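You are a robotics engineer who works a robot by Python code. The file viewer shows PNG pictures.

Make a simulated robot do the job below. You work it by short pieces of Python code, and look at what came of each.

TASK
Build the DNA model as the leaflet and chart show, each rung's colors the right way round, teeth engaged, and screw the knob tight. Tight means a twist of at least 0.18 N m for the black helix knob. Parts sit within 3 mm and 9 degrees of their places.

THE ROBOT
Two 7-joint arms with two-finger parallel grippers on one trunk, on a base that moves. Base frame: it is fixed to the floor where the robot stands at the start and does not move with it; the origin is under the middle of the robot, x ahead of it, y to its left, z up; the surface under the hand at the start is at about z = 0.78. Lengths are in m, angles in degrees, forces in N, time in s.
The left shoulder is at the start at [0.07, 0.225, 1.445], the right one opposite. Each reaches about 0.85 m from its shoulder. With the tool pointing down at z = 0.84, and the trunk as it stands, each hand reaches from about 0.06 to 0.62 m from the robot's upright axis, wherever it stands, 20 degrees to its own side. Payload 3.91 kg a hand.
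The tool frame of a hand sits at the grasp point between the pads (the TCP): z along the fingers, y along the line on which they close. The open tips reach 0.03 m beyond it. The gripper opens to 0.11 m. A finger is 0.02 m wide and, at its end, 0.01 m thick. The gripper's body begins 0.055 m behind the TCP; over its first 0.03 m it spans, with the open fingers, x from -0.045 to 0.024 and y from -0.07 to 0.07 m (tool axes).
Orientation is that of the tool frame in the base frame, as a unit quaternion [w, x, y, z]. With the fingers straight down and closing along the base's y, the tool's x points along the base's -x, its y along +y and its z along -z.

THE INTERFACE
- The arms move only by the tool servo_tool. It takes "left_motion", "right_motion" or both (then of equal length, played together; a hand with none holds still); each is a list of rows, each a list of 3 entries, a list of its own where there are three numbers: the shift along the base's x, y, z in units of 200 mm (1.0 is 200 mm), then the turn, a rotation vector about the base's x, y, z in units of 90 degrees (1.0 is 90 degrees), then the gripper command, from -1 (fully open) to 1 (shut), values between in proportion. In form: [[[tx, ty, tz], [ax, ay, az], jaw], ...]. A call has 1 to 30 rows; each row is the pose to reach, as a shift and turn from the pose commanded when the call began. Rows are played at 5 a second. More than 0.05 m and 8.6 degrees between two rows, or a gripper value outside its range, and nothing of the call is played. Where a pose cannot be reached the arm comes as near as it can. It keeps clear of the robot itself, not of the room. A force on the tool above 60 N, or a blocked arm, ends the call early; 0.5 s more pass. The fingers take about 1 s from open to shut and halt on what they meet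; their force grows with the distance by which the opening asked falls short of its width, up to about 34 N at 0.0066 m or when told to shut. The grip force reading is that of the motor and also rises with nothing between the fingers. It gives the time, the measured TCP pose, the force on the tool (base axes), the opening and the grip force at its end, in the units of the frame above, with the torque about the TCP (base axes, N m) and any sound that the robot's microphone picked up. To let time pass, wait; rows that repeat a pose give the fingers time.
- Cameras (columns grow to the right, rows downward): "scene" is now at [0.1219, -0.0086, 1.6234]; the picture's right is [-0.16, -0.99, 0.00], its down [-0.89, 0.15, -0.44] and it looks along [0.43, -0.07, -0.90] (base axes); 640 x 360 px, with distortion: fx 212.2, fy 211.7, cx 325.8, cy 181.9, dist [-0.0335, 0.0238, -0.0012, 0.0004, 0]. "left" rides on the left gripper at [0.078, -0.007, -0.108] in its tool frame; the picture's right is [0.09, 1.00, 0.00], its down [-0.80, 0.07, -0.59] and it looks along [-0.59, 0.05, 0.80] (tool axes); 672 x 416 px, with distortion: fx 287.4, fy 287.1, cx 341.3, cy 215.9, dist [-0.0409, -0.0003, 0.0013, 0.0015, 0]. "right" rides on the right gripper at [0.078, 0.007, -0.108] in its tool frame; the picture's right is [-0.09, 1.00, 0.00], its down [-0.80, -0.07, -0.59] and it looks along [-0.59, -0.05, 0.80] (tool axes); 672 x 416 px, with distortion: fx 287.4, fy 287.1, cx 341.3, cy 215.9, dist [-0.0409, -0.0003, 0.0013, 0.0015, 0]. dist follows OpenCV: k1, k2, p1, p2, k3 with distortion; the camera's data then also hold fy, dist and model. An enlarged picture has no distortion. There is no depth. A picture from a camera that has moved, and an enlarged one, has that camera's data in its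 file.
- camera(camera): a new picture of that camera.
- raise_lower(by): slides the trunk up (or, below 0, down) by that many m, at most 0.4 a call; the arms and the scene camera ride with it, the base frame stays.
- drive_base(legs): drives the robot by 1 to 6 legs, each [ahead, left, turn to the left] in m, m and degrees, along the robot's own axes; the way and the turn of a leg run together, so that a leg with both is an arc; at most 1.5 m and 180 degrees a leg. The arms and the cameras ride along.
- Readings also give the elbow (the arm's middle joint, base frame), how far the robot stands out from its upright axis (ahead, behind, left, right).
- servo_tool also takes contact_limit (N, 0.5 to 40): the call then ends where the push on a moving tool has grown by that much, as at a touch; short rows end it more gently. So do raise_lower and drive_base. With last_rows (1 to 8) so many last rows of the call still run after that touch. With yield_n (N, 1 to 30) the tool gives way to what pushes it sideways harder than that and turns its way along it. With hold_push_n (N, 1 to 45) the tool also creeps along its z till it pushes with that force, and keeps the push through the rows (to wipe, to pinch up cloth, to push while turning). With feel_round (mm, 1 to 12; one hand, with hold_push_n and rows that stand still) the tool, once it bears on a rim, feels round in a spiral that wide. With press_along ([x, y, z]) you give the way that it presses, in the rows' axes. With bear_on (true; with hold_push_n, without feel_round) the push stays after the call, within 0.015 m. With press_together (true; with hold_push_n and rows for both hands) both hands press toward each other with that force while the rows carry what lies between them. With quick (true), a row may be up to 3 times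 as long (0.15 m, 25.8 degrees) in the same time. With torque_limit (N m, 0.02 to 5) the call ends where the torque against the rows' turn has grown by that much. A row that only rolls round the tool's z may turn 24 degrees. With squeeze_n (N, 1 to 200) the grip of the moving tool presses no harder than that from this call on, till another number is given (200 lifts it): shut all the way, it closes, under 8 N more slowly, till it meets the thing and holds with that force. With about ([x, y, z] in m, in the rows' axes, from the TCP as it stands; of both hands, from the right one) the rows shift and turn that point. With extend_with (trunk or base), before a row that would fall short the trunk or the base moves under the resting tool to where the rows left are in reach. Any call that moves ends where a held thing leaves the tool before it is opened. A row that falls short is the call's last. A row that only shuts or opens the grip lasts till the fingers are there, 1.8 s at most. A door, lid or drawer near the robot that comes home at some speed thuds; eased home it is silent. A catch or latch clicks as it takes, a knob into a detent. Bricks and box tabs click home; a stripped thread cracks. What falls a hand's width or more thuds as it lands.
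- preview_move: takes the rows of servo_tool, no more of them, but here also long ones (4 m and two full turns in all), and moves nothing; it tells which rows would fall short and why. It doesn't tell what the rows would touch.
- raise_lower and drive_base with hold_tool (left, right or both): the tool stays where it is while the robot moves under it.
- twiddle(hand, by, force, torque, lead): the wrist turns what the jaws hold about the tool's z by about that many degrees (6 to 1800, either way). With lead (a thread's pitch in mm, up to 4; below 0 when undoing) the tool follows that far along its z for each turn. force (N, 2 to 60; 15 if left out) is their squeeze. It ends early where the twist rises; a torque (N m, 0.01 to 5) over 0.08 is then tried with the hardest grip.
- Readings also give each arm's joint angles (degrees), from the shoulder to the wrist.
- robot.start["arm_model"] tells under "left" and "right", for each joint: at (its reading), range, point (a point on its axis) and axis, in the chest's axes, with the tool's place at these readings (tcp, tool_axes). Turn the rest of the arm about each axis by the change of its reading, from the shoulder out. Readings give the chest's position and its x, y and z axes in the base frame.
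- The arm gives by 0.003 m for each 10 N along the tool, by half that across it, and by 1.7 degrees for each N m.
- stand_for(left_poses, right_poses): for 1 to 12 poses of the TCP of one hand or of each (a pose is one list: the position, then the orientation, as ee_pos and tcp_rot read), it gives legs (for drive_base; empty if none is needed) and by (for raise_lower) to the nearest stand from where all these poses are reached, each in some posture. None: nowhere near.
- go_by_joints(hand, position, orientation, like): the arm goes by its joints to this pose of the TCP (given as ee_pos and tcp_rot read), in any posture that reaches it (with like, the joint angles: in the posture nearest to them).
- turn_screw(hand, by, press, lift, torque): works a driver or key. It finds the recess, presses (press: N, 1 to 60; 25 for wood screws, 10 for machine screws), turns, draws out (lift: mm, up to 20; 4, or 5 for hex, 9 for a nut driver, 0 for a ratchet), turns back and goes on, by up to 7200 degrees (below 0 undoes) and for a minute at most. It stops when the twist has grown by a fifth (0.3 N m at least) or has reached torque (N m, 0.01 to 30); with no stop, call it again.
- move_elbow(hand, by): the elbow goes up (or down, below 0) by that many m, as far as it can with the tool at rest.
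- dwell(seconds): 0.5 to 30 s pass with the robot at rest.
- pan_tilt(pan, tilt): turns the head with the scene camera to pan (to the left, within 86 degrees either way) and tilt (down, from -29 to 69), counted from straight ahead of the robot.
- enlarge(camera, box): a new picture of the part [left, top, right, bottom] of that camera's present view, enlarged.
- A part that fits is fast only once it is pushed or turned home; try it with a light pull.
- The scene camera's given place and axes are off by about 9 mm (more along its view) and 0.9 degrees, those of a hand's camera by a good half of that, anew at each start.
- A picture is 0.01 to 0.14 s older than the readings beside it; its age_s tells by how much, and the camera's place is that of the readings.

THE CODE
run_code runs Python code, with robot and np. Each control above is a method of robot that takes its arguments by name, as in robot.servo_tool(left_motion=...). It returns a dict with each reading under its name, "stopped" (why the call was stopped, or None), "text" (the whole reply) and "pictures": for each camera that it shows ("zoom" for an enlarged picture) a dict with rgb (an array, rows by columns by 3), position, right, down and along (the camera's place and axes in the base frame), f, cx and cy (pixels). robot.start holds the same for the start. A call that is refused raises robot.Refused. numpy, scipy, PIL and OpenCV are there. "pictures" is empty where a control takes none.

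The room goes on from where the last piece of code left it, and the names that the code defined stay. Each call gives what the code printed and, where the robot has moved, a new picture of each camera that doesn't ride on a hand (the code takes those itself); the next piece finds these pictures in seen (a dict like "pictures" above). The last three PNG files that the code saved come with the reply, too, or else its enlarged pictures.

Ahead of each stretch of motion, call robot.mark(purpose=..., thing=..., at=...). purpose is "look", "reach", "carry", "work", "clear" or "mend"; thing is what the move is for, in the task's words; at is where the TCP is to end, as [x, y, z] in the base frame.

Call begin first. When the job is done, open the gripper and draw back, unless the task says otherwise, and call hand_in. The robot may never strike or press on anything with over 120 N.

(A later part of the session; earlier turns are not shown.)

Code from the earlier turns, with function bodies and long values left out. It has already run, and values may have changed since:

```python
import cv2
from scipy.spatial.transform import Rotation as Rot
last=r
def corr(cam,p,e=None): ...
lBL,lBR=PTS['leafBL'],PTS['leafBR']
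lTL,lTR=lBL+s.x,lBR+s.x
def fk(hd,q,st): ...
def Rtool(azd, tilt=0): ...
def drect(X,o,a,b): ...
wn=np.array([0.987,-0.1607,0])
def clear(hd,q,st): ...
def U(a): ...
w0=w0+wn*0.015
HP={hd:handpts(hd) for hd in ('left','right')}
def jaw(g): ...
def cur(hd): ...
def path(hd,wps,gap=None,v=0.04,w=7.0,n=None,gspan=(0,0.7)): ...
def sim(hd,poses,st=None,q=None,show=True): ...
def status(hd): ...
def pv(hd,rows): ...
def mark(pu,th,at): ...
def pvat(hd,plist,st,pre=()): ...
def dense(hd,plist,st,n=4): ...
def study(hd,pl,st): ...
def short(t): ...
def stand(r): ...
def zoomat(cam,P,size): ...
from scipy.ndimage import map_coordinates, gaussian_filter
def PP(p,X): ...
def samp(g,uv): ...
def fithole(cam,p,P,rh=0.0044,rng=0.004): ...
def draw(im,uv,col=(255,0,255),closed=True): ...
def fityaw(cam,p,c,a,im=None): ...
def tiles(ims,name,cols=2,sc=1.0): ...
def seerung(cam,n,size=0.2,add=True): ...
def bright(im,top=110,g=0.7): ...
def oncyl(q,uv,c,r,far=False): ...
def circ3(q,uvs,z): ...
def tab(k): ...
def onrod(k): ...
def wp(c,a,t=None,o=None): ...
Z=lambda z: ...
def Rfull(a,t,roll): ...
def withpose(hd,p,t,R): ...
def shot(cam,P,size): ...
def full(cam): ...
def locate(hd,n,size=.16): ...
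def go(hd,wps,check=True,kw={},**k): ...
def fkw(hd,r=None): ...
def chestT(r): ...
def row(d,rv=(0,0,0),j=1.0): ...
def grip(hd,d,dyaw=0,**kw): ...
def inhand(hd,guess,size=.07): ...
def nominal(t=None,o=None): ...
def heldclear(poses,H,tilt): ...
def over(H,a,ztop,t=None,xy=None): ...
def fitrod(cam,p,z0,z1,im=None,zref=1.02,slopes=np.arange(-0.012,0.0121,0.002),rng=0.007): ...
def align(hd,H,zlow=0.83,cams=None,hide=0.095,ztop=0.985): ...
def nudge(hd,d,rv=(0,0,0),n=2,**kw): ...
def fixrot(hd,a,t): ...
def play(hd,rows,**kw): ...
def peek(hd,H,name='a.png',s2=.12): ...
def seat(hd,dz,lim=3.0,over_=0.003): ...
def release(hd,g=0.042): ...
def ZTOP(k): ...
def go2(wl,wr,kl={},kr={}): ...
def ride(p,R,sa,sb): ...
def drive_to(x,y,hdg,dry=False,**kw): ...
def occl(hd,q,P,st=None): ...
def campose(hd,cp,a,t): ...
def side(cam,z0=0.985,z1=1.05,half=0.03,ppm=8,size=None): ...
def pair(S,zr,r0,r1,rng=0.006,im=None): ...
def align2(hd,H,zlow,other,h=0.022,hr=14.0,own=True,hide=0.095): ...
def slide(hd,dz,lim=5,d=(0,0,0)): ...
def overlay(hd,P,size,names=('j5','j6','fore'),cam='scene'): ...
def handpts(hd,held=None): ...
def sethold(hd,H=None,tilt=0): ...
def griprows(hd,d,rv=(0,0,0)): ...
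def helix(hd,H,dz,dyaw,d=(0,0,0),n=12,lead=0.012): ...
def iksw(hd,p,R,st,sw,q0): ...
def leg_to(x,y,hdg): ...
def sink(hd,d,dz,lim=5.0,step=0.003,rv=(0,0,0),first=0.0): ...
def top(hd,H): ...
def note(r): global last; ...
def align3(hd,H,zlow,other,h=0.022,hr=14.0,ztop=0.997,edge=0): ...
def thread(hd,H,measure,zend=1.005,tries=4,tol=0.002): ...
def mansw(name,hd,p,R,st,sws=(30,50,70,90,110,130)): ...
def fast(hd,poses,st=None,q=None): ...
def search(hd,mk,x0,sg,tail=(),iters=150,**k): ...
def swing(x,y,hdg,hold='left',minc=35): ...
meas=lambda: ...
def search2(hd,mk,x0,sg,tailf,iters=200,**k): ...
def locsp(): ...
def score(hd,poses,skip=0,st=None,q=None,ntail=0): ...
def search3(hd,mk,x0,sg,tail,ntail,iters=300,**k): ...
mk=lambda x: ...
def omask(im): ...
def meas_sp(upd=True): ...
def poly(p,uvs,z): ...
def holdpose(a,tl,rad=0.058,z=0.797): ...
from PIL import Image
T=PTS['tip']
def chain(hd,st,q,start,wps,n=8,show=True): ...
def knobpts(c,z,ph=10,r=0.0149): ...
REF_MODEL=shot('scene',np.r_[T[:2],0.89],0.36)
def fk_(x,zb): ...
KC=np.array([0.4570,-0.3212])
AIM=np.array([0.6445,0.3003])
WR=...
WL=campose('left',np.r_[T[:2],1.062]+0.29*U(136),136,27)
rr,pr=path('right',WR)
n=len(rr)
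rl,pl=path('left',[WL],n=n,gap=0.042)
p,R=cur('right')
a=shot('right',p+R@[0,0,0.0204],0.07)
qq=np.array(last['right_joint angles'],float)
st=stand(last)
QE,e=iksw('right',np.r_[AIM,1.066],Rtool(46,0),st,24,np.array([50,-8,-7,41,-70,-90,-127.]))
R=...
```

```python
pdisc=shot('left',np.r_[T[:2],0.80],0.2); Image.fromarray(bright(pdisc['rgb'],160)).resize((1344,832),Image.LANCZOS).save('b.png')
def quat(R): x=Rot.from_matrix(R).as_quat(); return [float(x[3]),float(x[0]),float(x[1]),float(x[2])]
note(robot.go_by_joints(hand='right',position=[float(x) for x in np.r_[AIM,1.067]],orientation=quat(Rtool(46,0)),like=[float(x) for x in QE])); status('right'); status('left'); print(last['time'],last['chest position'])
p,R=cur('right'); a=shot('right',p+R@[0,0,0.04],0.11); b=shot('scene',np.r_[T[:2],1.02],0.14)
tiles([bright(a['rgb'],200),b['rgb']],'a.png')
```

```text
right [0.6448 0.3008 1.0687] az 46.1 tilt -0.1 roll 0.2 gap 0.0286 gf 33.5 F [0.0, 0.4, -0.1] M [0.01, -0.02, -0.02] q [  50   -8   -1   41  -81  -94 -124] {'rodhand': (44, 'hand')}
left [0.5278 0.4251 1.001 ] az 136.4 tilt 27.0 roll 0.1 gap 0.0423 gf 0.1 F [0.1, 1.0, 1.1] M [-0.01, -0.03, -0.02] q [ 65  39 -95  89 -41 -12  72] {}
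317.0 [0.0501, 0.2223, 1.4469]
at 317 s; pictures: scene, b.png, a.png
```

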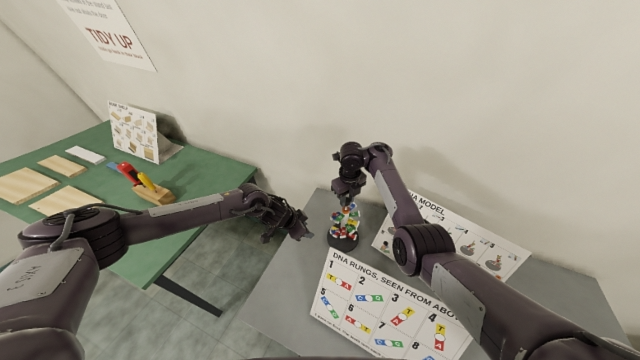

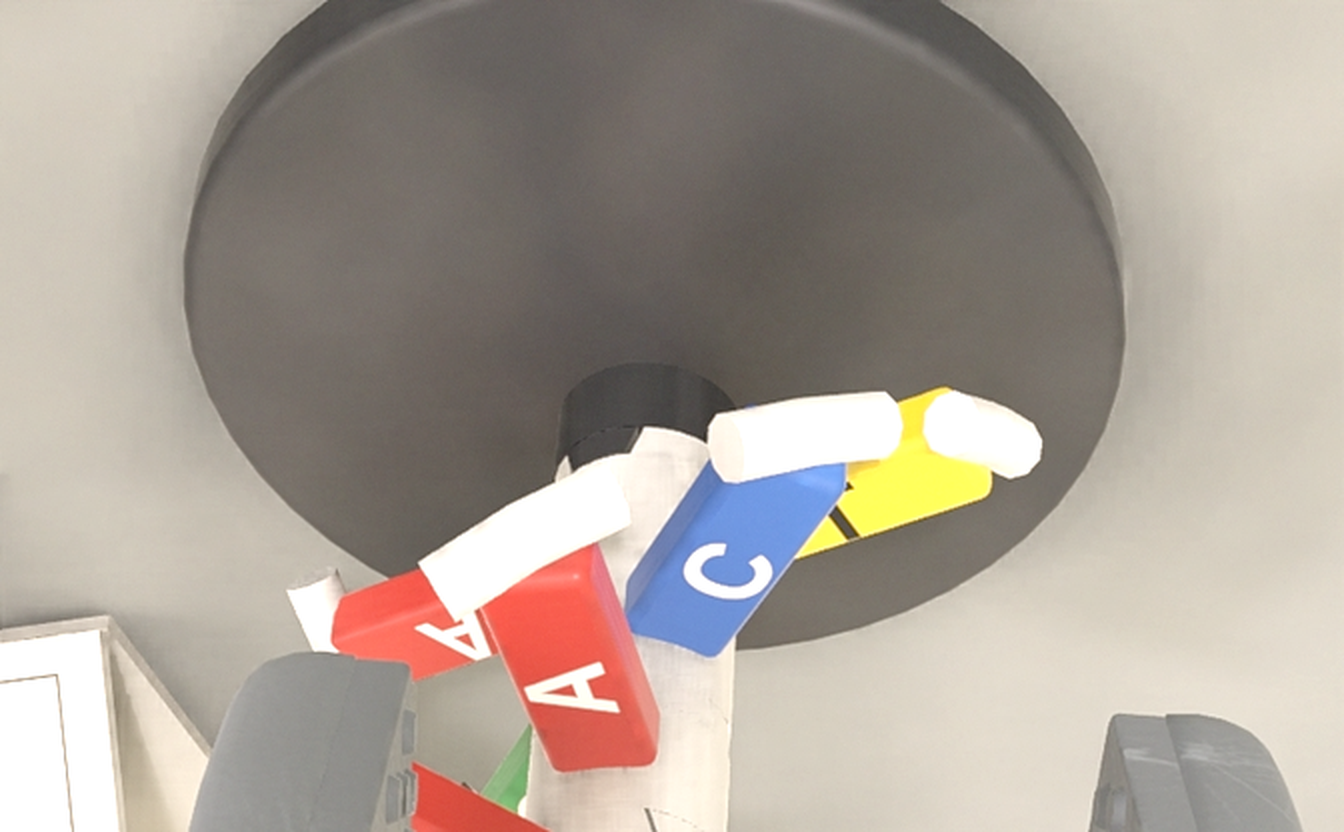

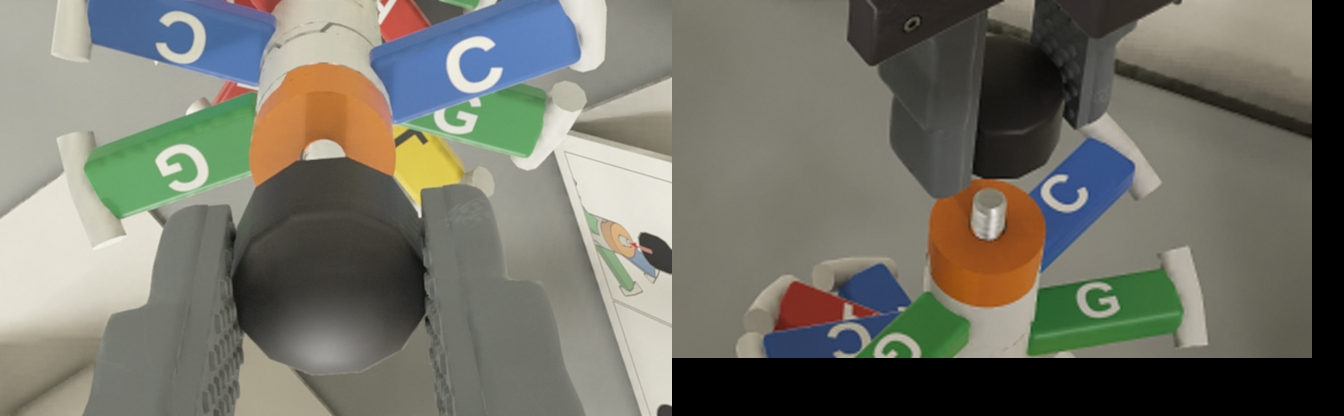

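```python
WL=campose('left',np.r_[T[:2],1.035]+0.30*U(134),134,50); print(WL)
p,R=cur('right')
go2([WL],[(np.r_[p[:2],1.053],46,0)])
note(robot.dwell(seconds=0.5)); status('right')
ims=[]
for cam in ('left','right','scene'):
    S=side(cam,0.98,1.048,0.028); ims.append(bright(S['im'],220))
Image.fromarray(np.hstack(ims)).save('a.png')
```

```text
(array([0.5354, 0.4239, 1.0251]), 134, 50)
sim left 6 err0 [ 56  48 -93  92 -16   1  59] {}
sim right 6 err0 [  50   -6   -8   39  -73  -88 -129] {'rodhand': (33, 'hand', 5)}
every row is in reach
left [0.5355 0.4239 1.0258] az 133.6 tilt 49.6 roll 0.1 gap 0.0423 gf 0.1 F [-0.4, -0.1, 0.1] M [-0.03, -0.02, -0.03] q [ 56  49 -92  93 -17   0  59] {}
right [0.6441 0.3002 1.0543] az 46.1 tilt -0.1 roll 0.2 gap 0.0286 gf 33.4 F [0.3, -0.5, -0.5] M [-0.01, -0.01, 0.01] q [  47   -8   -4   44  -71  -93 -133] {'rodhand': (36, 'hand')}
right [0.6441 0.3004 1.054 ] az 46.1 tilt 0.1 roll 0.2 gap 0.0286 gf 33.4 F [-0.4, 0.9, -1.5] M [-0.02, 0.03, 0.01] q [  47   -8   -4   44  -71  -93 -133] {'rodhand': (35, 'hand')}
at 320 s; pictures: scene, a.png
```

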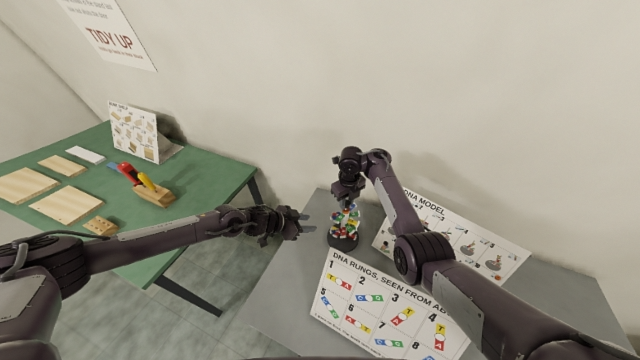

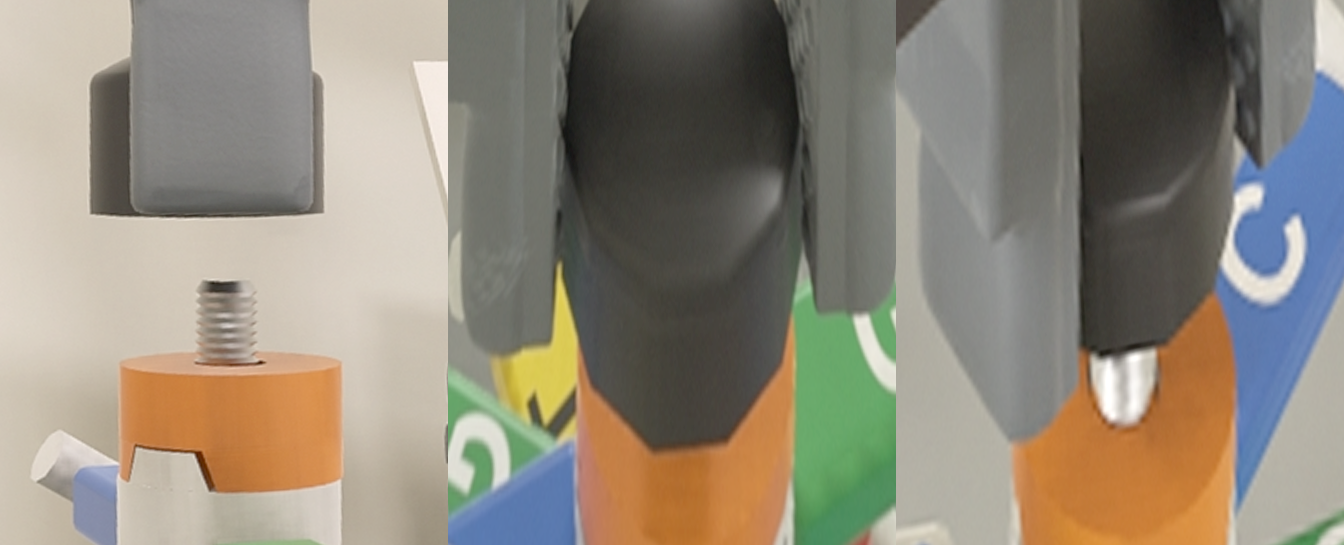

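```python
d=0.0018*U(224)-Z(0.009)
rows=[row(d*.5,(0,0,0),1),row(d,(0,0,0),1)]+[row(d,(0,0,-12*i),1) for i in range(1,25)]
print(robot.preview_move(right_motion=rows)['text'][:600])
print(last['right_elbow'], [ (k,last[k]) for k in last if 'allow' in k])
```

```text
every row is in reach
[0.38, 0.116, 1.2569] []
at 320 s; pictures: scene
```

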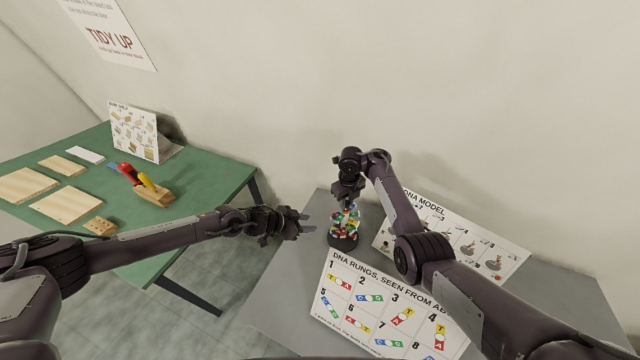

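```python
p,R=cur('right'); st=stand(last); qq=sim('right',[(p+d,R)])
for a in range(46,46-300,-20):
    qq=sim('right',[(p+d,Rtool(a+10,0)),(p+d,Rtool(a,0))],None,qq,show=False); print(a,np.round(qq).astype(int))
for n_,stp in ((12,24),(24,6),(30,8)):
    rows=[row(d,(0,0,0),1)]+[row(d,(0,0,-stp*i),1) for i in range(1,n_)]
    print(robot.preview_move(right_motion=rows)['text'][:400])
print(robot.preview_move(right_motion=rows).keys())
```

```text
sim right 1 err0 [  47   -6   -7   43  -68  -89 -134] {'rodhand': (31, 'hand', 0)}
46 [  46   -6   -7   43  -68  -89 -135]
26 [  43   -8   -5   47  -60  -92 -123]
6 [  41   -8   -5   51  -52  -94 -111]
-14 [ 39  -9  -5  54 -43 -95 -99]
-34 [ 37  -9  -7  57 -34 -96 -87]
-54 [ 36  -9  -8  59 -25 -96 -75]
-74 [ 35  -9 -10  60 -15 -96 -63]
-94 [ 34  -9 -12  61  -6 -96 -51]
-114 [ 34  -9 -14  61   4 -96 -38]
-134 [ 35 -10 -16  60  13 -96 -26]
-154 [ 35 -10 -18  59  23 -96 -14]
-174 [ 36 -11 -19  57  32 -96  -2]
-194 [ 38 -12 -20  55  42 -95  10]
-214 [ 39 -13 -20  52  51 -94  21]
-234 [ 41 -15 -20  48  59 -93  33]
every row is in reach
every row is in reach
every row is in reach
dict_keys(['stopped', 'text', 'every row is in reach', 'pictures'])
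at 320 s; pictures: scene
```

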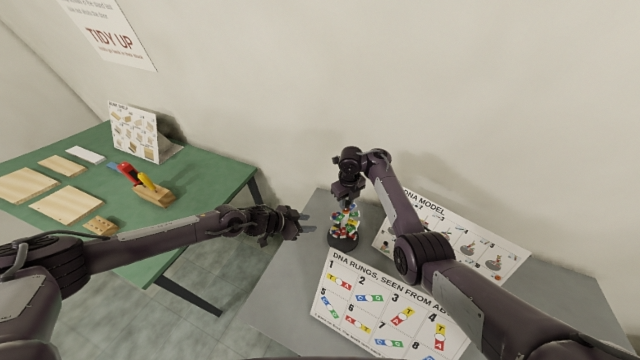

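```python
def kview(z0=0.98,z1=1.048):
    ims=[]
    for cam in ('left','right','scene'):
        S=side(cam,z0,z1,0.028); ims.append(bright(S['im'],220))
    Image.fromarray(np.hstack(ims)).save('a.png')
sink('right',0.0019*U(224),0.005,lim=3,step=0.0025,first=0.001)
note(robot.dwell(seconds=0.5)); status('right'); kview()
```

```text
right [0.6426 0.299  1.0472] az 46.1 tilt 0.1 roll 0.2 gap 0.0286 gf 33.8 F [1.1, 0.7, -0.2] M [0.04, 0.0, 0.02] q [  46   -7   -5   45  -71  -92 -133] {'rodhand': (33, 'hand')}
  chest [0.0499, 0.2224, 1.4472] t 320.9
right [0.6427 0.299  1.0473] az 46.1 tilt 0.1 roll 0.2 gap 0.0286 gf 33.3 F [0.0, -0.2, -0.9] M [0.01, 0.04, -0.01] q [  46   -7   -5   45  -71  -92 -133] {'rodhand': (33, 'hand')}
at 321 s; pictures: scene, a.png
```

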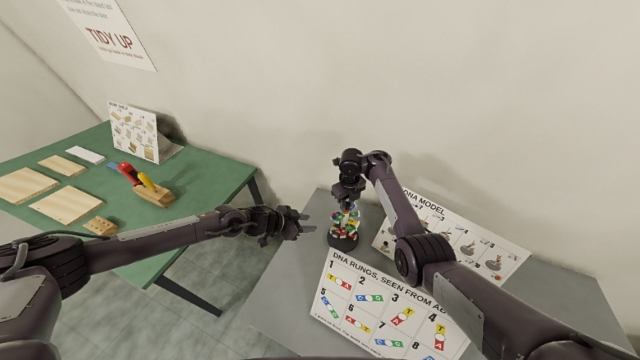

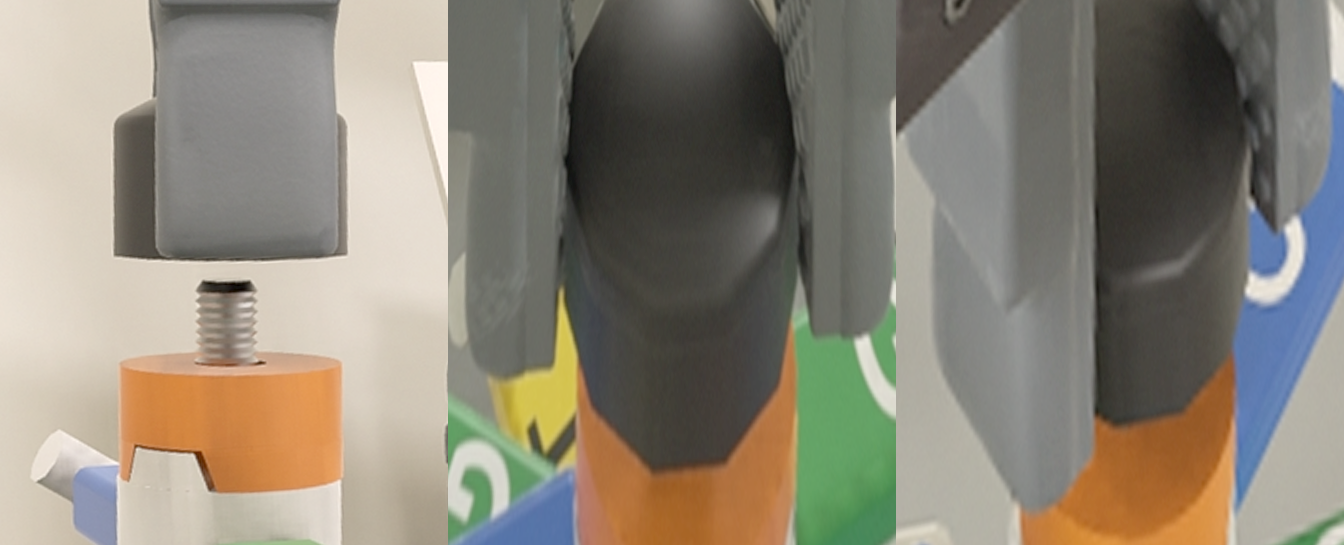

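```python
sink('right',0.0006*U(80),0.0075,lim=3,step=0.0015)
r=note(robot.dwell(seconds=0.5)); status('right'); print(r['text'][-600:]); kview()
```

```text
right [0.6424 0.3003 1.0405] az 46.2 tilt 0.1 roll -0.0 gap 0.0286 gf 33.8 F [-1.7, 0.5, -0.9] M [0.02, 0.07, 0.01] q [  46   -6   -7   44  -69  -89 -134] {'rodhand': (31, 'hand')}
  chest [0.0496, 0.2226, 1.4472] t 323.1
right [0.6424 0.3003 1.0405] az 46.1 tilt 0.1 roll -0.0 gap 0.0286 gf 33.4 F [-2.0, 1.7, 0.4] M [0.09, 0.04, 0.04] q [  46   -6   -7   44  -69  -89 -134] {'rodhand': (30, 'hand')}
_rot: [0.0, 0.92, 0.391, -0.001]
right_ft_force: [-2.0, 1.7, 0.4]
right_mean force: [-1.56, 1.14, -0.15]
right_torque: [0.09, 0.04, 0.04]
right_finger_gap: 0.0286
right_gripper_force: 33.4
right_joint angles: [46.1, -6.2, -6.8, 43.5, -69.0, -89.4, -133.8]
right_elbow: [0.381, 0.1097, 1.2559]
trunk travel left (down, up): [-0.941, -0.001]
robot x, y, heading: [0.0419, 0.2189, 14.0]
stands out: [0.697, 0.265, 0.508, 0.284]
chest position: [0.0486, 0.2234, 1.445]
chest axes: [[0.9693, 0.2459, -0.0044], [-0.2459, 0.9693, -0.0013], [0.0039, 0.0024, 1.0]]
head pan, tilt: [-0.1, 48.0]
stops so far: 1
at 324 s; pictures: scene, a.png
```

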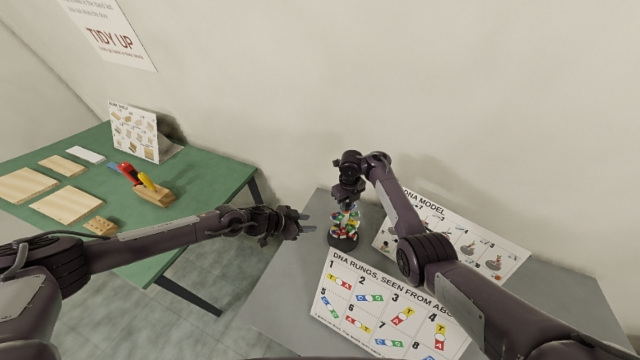

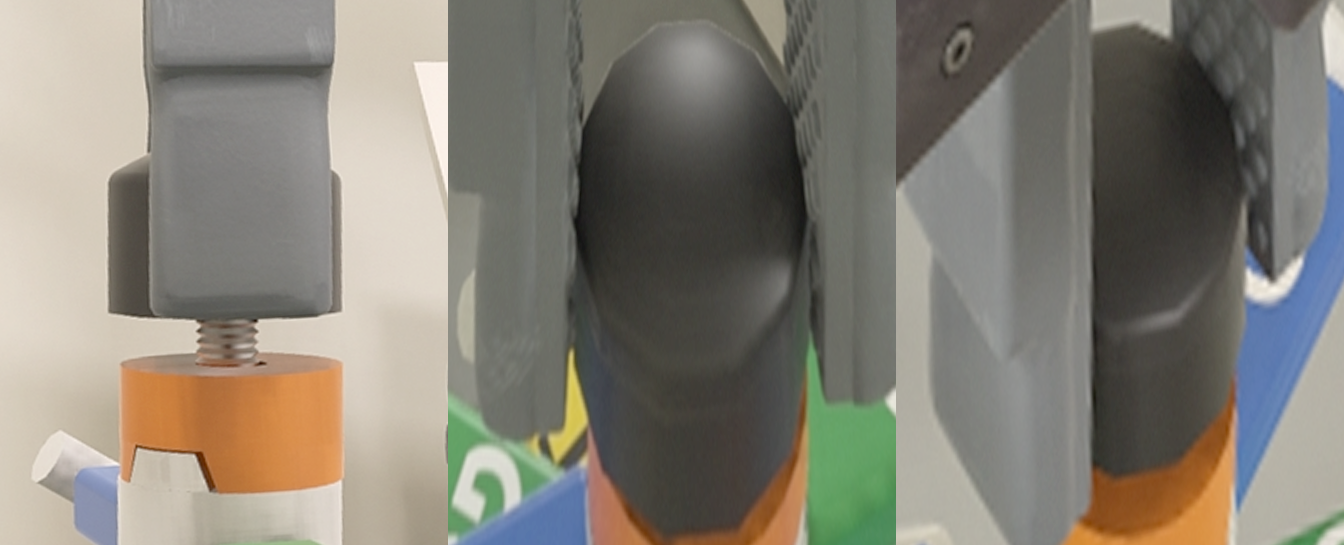

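```python
sink('right',0.0002*U(140),0.004,lim=3,step=0.001)
r=note(robot.dwell(seconds=0.5)); status('right'); print(r['right_mean force']); kview()
```

```text
STOPPED: stopped in row 6 (right hand): the force on the tool changed by as much as was asked; the commanded pose now lies on the row's lin
right [0.6427 0.3007 1.0384] az 46.1 tilt 0.0 roll 0.1 gap 0.0286 gf 34.0 F [-0.7, 1.8, -2.2] M [-0.14, -0.1, 0.0] q [  46   -6   -7   44  -69  -89 -134] {'rodhand': (29, 'hand')}
  chest [0.0491, 0.2237, 1.4449] t 325.3
right [0.6427 0.3007 1.0384] az 46.1 tilt 0.1 roll 0.2 gap 0.0286 gf 33.7 F [-1.0, 0.2, -0.8] M [0.0, -0.06, -0.02] q [  46   -6   -7   44  -69  -89 -134] {'rodhand': (31, 'hand')}
[-1.26, 1.64, -2.79]
at 326 s; pictures: scene, a.png
```

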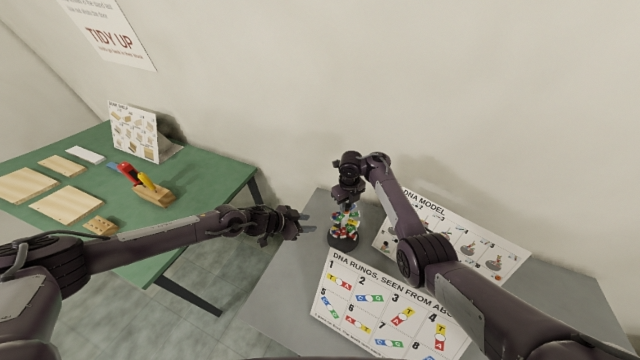

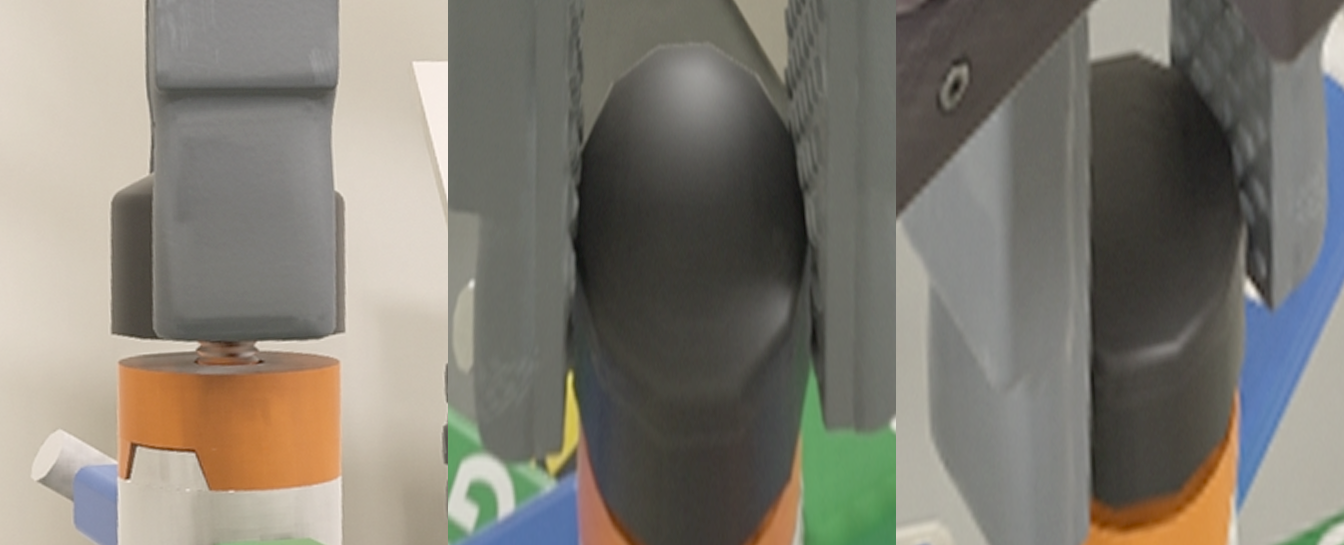

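```python
mark('work','black helix knob',cur('right')[0]-Z(0.0036))
d=0.0008*U(120)-Z(0.0004)
rows=[row(d*min(1,i/2)-Z(0.00125*10*i/360),(0,0,-10*i),1) for i in range(1,7)]
play('right',rows,torque_limit=0.2)
r=note(robot.dwell(seconds=0.5)); status('right'); print(r['right_mean force']); kview()
```

```text
right [0.6422 0.2999 1.0391] az 345.9 tilt 0.1 roll 0.1 gap 0.0286 gf 33.6 F [-2.0, 0.6, -0.6] M [0.0, 0.07, -0.01] q [ 39  -9  -5  54 -46 -95 -97] {'rodhand': (30, 'hand')}
  chest [0.0498, 0.2233, 1.4465] t 327.4
right [0.6422 0.2998 1.0391] az 346.1 tilt 0.2 roll 0.1 gap 0.0286 gf 33.6 F [-1.1, 0.9, -0.8] M [0.04, 0.05, 0.01] q [ 39  -9  -5  54 -46 -95 -97] {'rodhand': (31, 'hand')}
[-2.06, 0.61, 0.0]
at 328 s; pictures: scene, a.png
```

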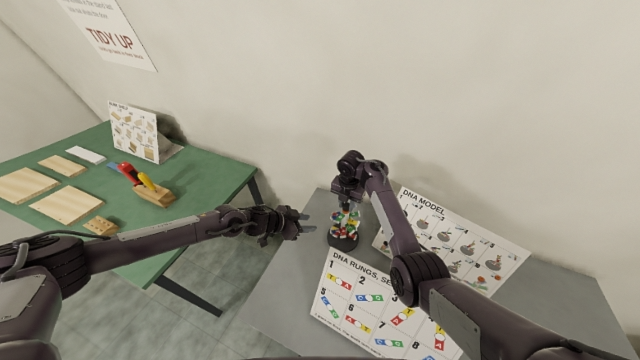

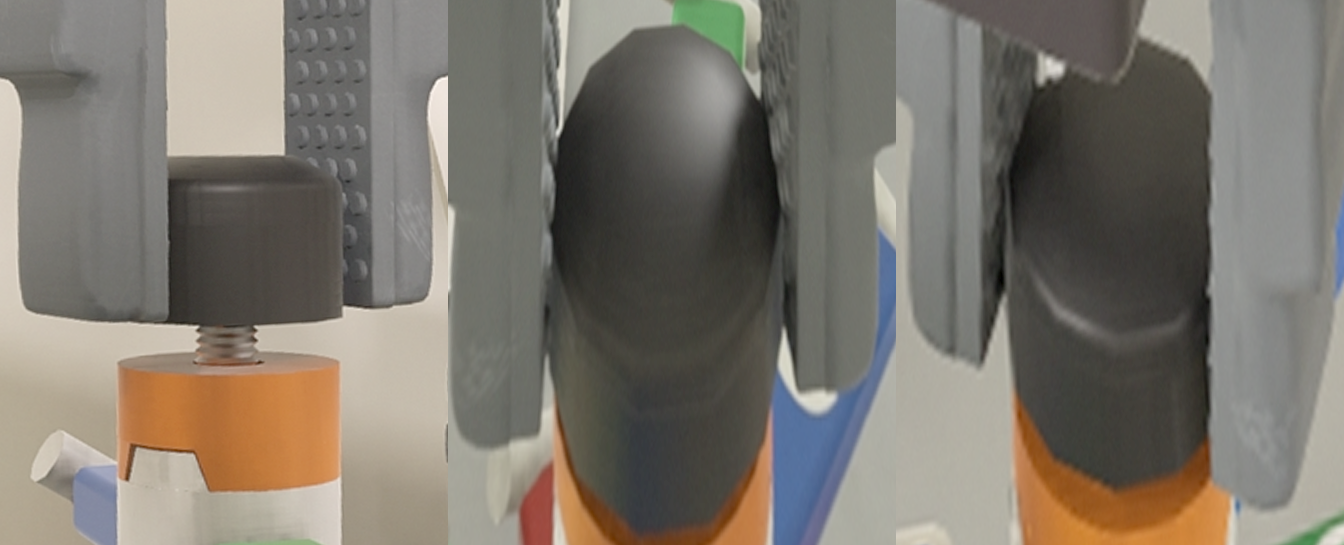

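```python
d=0.0004*U(163)
rows=[row(d,(0,0,0),1)]*2+[row(d,(0,0,-8*i),1) for i in range(1,11)]
pv('right',rows)
r=play('right',rows,torque_limit=0.2,hold_push_n=5); print(r['text'][:300])
r=note(robot.dwell(seconds=0.5)); status('right'); print(r['right_mean force']); kview()
```

```text
preview: every row is in reach
right [0.6437 0.3008 1.0379] az 266.2 tilt 0.0 roll -0.2 gap 0.0286 gf 33.3 F [1.6, 2.6, 5.3] M [-0.01, 0.18, 0.02] q [ 34  -9 -12  61  -9 -96 -48] {'rodhand': (29, 'hand')}
  chest [0.0491, 0.2236, 1.4476] t 330.7
time: 330.7
left_ee_pos: [0.536, 0.4241, 1.0254]
left_tcp_rot: [0.386, 0.358, 0.834, -0.165]
left_ft_force: [-0.8, 0.3, 0.3]
left_torque: [0.0, 0.03, -0.02]
left_finger_gap: 0.0423
left_gripper_force: 0.1
left_joint angles: [56.4, 48.6, -92.1, 93.3, -17.1, -0.1, 58.8]
left_elbow: [0.1759, 0.7043, 1.
right [0.6437 0.3008 1.0379] az 266.0 tilt 0.1 roll -0.1 gap 0.0286 gf 32.9 F [1.5, 1.7, 3.2] M [0.02, 0.11, -0.03] q [ 34  -9 -12  61  -9 -96 -48] {'rodhand': (29, 'hand')}
[2.03, 3.13, 4.2]
at 331 s; pictures: scene, a.png
```

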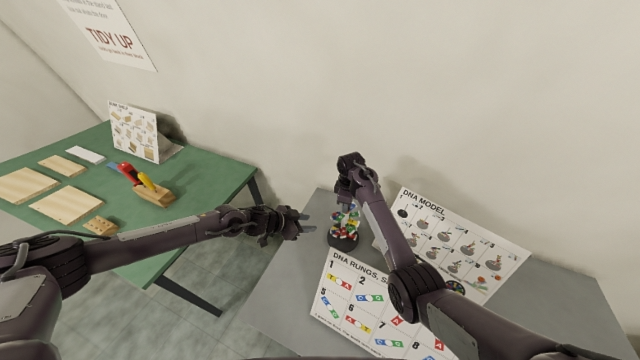

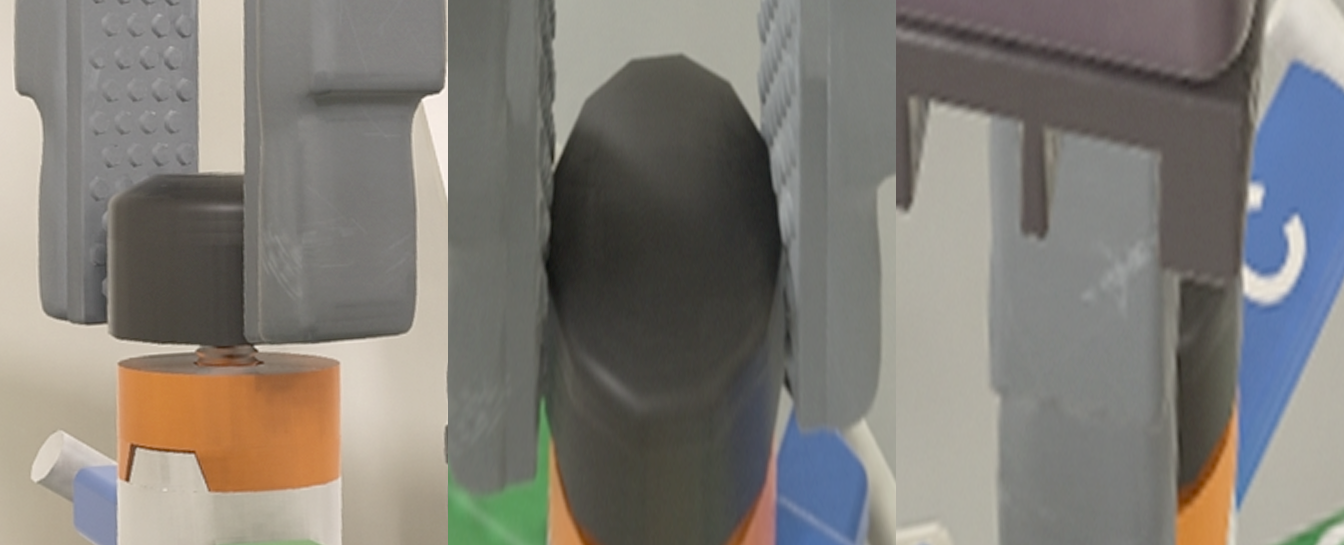

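```python
jo=jaw(0.040)
rows=[row((0,0,0),(0,0,0),jo)]+[row((0,0,0.0005),(0,0,a),jo) for a in (10,30,50,70,90,110,130,140)]
pv('right',rows)
r=play('right',rows)
kview()
```

```text
preview: every row is in reach
right [0.6417 0.3007 1.0338] az 46.3 tilt 0.1 roll 0.2 gap 0.0402 gf 0.2 F [0.0, 0.0, -0.6] M [-0.01, -0.03, 0.01] q [  47   -5  -11   41  -71  -86 -130] {'rodhand': (30, 'hand')}
  chest [0.0496, 0.2233, 1.4466] t 334.5
at 335 s; pictures: scene, a.png
```

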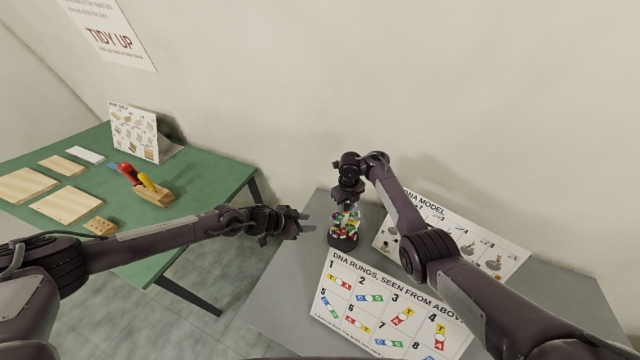

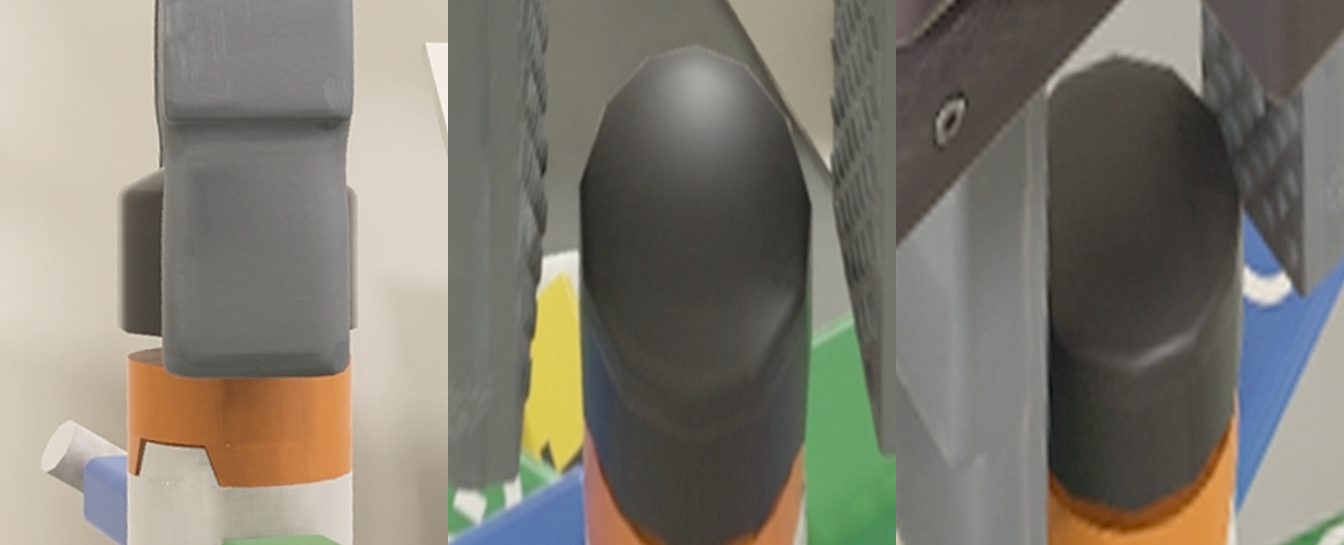

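```python
nudge('right',(0.001,0,0.0055))
assert 1.0375<cur('right')[0][2]<1.044
r=note(robot.twiddle(hand='right',by=360,force=15,lead=1.25)); status('right'); print(r['text'][:400]); print(r['time']); kview()
```

```text
right [0.6442 0.3004 1.0393] az 46.0 tilt -0.0 roll 0.3 gap 0.0402 gf 0.1 F [0.2, -0.1, 0.1] M [-0.01, 0.02, 0.02] q [  48   -5  -10   41  -72  -86 -130] {'rodhand': (31, 'hand')}
  chest [0.0494, 0.2234, 1.4466] t 335.2
fingers rolled : 360.0
strokes : 5
right [0.6425 0.3007 1.0439] az 46.7 tilt -0.3 roll 0.2 gap 0.0448 gf 0.1 F [0.1, 0.3, -0.4] M [-0.01, 0.02, 0.03] q [  64    2  -53   33  -83  -43 -103] {'rodhand': (31, 'hand')}
time: 361.2
left_ee_pos: [0.5343, 0.4234, 1.0337]
left_tcp_rot: [0.386, 0.358, 0.834, -0.165]
left_ft_force: [-0.2, -0.6, -0.9]
left_mean force: [0.08, -0.11, -0.09]
left_torque: [-0.02, 0.0, 0.0]
left_finger_gap: 0.0423
left_gripper_force: 0.1
left_joint angles: [57.1, 49.5, -91.6, 94.9, -18.1, -0.6, 59.4]
left_elbow: [0.1742, 0.7063, 1.3304]
right_ee_pos: [0.6425, 0.3007, 1.0439]
right_tcp_rot: 
361.2
at 361 s; pictures: scene, a.png
```

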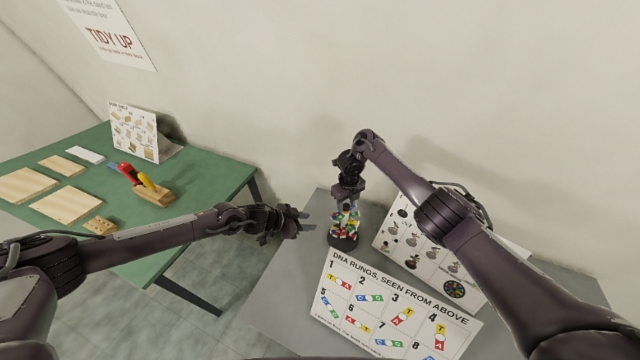

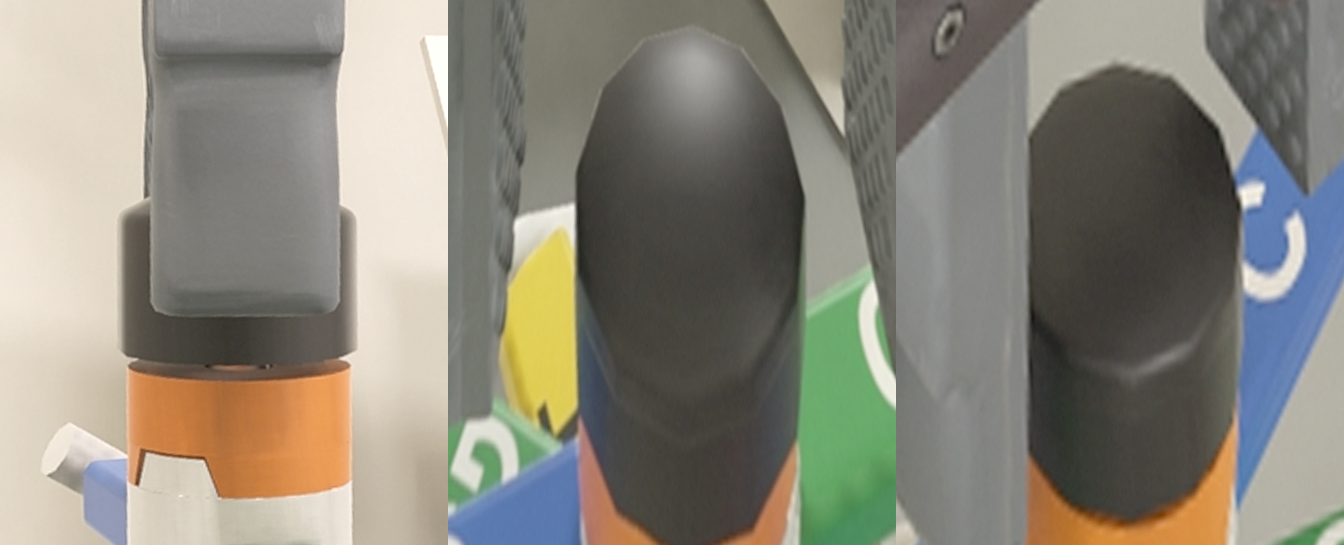

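```python
print(r['text'][400:])
m=shot('scene',np.r_[T[:2],0.89],0.36); tiles([REF_MODEL['rgb'],m['rgb']],'b.png')
S=side('left',0.99,1.025,0.02,16); Image.fromarray(bright(S['im'],200)).save('a.png')
p,R=cur('right'); qq=np.array(last['right_joint angles'],float)
for a in range(46,46-200,-20):
    qq=sim('right',[(p,Rtool(a+10,0)),(p,Rtool(a,0))],None,qq,show=False); print(a,np.round(qq).astype(int))
```

```text
[0.001, 0.918, 0.396, 0.003]
right_ft_force: [0.1, 0.3, -0.4]
right_mean force: [-0.27, -0.16, 0.05]
right_torque: [-0.01, 0.02, 0.03]
right_finger_gap: 0.0448
right_gripper_force: 0.1
right_joint angles: [64.4, 2.0, -53.1, 33.0, -83.4, -43.0, -103.0]
right_elbow: [0.4325, 0.0907, 1.3226]
trunk travel left (down, up): [-0.941, -0.001]
robot x, y, heading: [0.042, 0.2189, 14.0]
stands out: [0.696, 0.265, 0.51, 0.298]
chest position: [0.0492, 0.2227, 1.4463]
chest axes: [[0.9693, 0.2458, -0.0048], [-0.2458, 0.9693, -0.0009], [0.0044, 0.0021, 1.0]]
head pan, tilt: [-0.1, 48.0]
stops so far: 1
fingers rolled: 360.0
strokes: 5
46 [  65    0  -53   29  -82  -43 -105]
26 [ 64   0 -50  29 -82 -46 -86]
6 [ 63   0 -46  29 -82 -49 -67]
-14 [ 62   0 -43  29 -82 -53 -49]
-34 [ 61  -1 -39  30 -82 -56 -30]
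-54 [ 60  -1 -35  30 -81 -60 -12]
-74 [ 58  -1 -31  31 -81 -64   6]
-94 [ 57  -2 -27  32 -80 -68  24]
-114 [ 55  -3 -23  33 -79 -73  42]
-134 [ 53  -3 -18  35 -77 -78  58]
at 361 s; pictures: b.png, a.png
```

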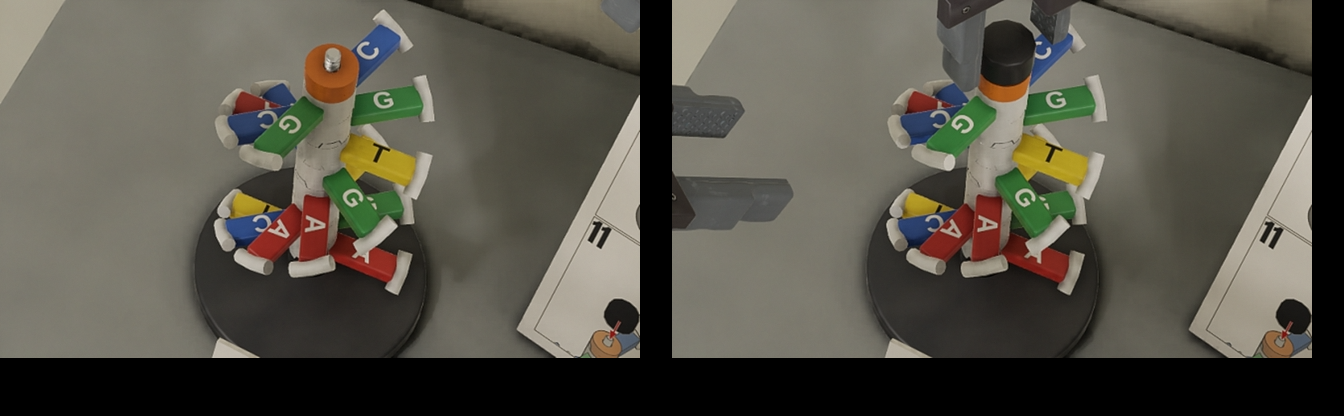

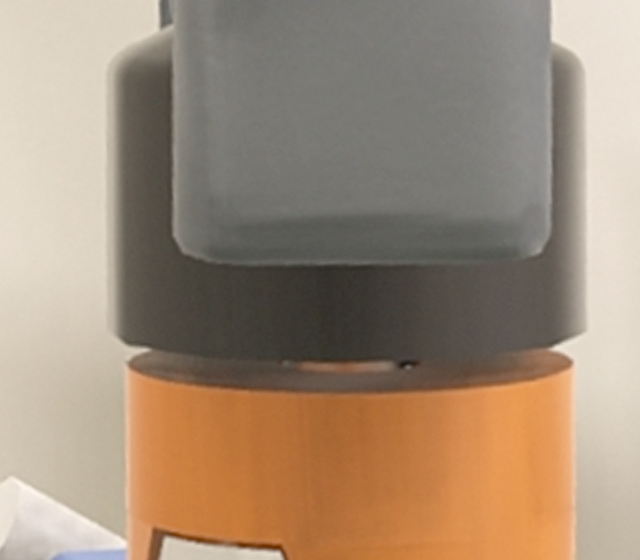

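```python
print('left cam az',(np.degrees(np.arctan2(S['n'][1],S['n'][0]))+90)%360)
p,R=cur('right'); pk4=shot('right',np.r_[T[:2],1.012],0.07); Image.fromarray(bright(pk4['rgb'],200)).resize((1344,832),Image.LANCZOS).save('a.png')
ql_=corr('left',pdisc)
# disc top height from its rim and the foot of the hub
rim=(np.array([(186,280),(205,385),(262,478),(330,540),(760,648),(900,615),(1040,520),(1108,415),(1126,320)])-.5)/2
for z in (0.787,0.791,0.795,0.799): print(z,circ3(ql_,rim,z))
```

```text
left cam az 133.86013649550117
0.787 (array([0.6464, 0.2978, 0.787 ]), np.float64(0.07178325469218971), np.float64(0.00061585754343986))
0.791 (array([0.6434, 0.3008, 0.791 ]), np.float64(0.07073620107568393), np.float64(0.0006068744473394366))
0.795 (array([0.6403, 0.3037, 0.795 ]), np.float64(0.06968914745897703), np.float64(0.0005978913514646245))
0.799 (array([0.6373, 0.3067, 0.799 ]), np.float64(0.06864209384229186), np.float64(0.0005889082554474678))
at 361 s; pictures: a.png
```

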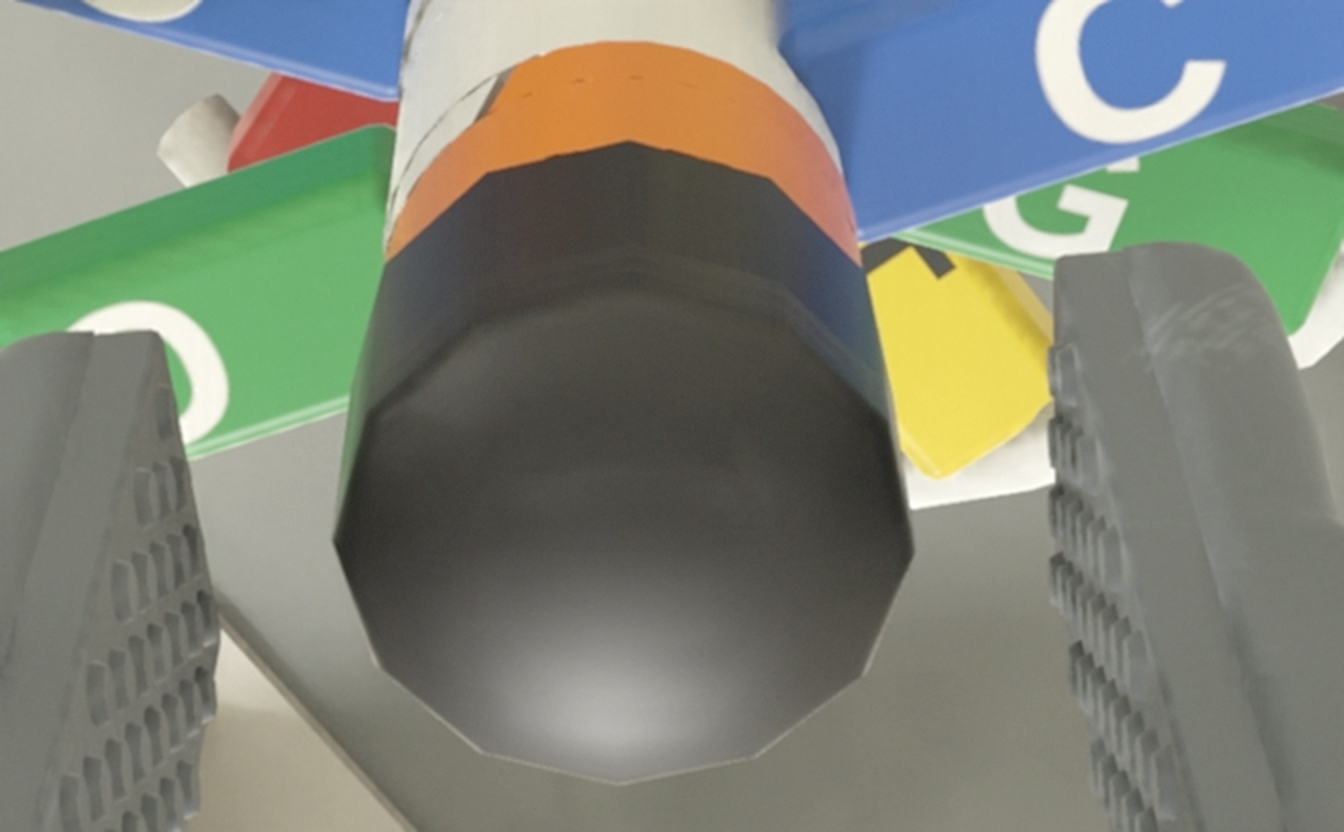

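```python
from scipy.optimize import minimize
from scipy.ndimage import map_coordinates
def kfit(show=True):
    p,R=cur('right'); pic=shot('right',np.r_[T[:2],1.012],0.07); q=corr('right',pic)
    g=gaussian_filter(np.log(pic['rgb'].astype(float)+8),(1,1,0)).mean(2)
    def outline(x):
        a=np.radians(x[3]+30*np.arange(12)); ring=np.c_[14.8*np.cos(a)+x[0],14.8*np.sin(a)+x[1]]
        X=np.vstack([np.c_[ring,np.full(12,x[2])],np.c_[ring,np.full(12,x[2]-16.5)]])/1000
        uv=PP(q,p+X@R.T); return uv[cv2.convexHull(uv.astype(np.float32),returnPoints=False)[:,0]]
    def sc(x,w):
        h=outline(x); e=np.roll(h,-1,0)-h; n=np.c_[e[:,1],-e[:,0]]; n/=np.linalg.norm(n,axis=1)[:,None]; n*=np.sign(((h-h.mean(0))*n).sum(1))[:,None]
        P=h[:,None]+e[:,None]*np.linspace(.08,.92,8)[None,:,None]; s=0
        for k in (w/3,w*2/3,w):
            o=P+k*n[:,None]; i=P-k*n[:,None]; s+=np.tanh(3*(map_coordinates(g,[o[...,1],o[...,0]],order=1,mode='nearest')-map_coordinates(g,[i[...,1],i[...,0]],order=1,mode='nearest'))).mean()
        return -s/3
    best=None
    for z0 in (30,34,38):
        for ph in (0,10,20):
            x=np.array([0,0,z0,ph],float)
            for w in (12,4): x=minimize(sc,x,args=(w,),method='Nelder-Mead',options=dict(initial_simplex=x+np.vstack([np.zeros(4),np.diag([.7,.7,1,4])]),maxfev=200)).x
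            if best is None or sc(x,3)<best[0]: best=(sc(x,3),x)
    x=best[1]; im=bright(pic['rgb'],200).copy(); cv2.polylines(im,[np.round(outline(x)).astype(np.int32)],True,(0,255,0),1)
    turn=-((x[3]-15+15)%30-15)   # about base z, to square the pads with the flats
    print('knob in tool mm',np.round(x[:3],1),'turn',round(turn,1),'score %.2f'%best[0],'base',p+R@x[:3]/1000); return x[:3]/1000,turn,im
k,tn,im=kfit(); Image.fromarray(im).save('a.png')
```

```text
knob in tool mm [-1.5 -0.1 39.9] turn 8.2 score -0.73 base [0.6417 0.2997 1.004 ]
at 361 s; pictures: a.png
```

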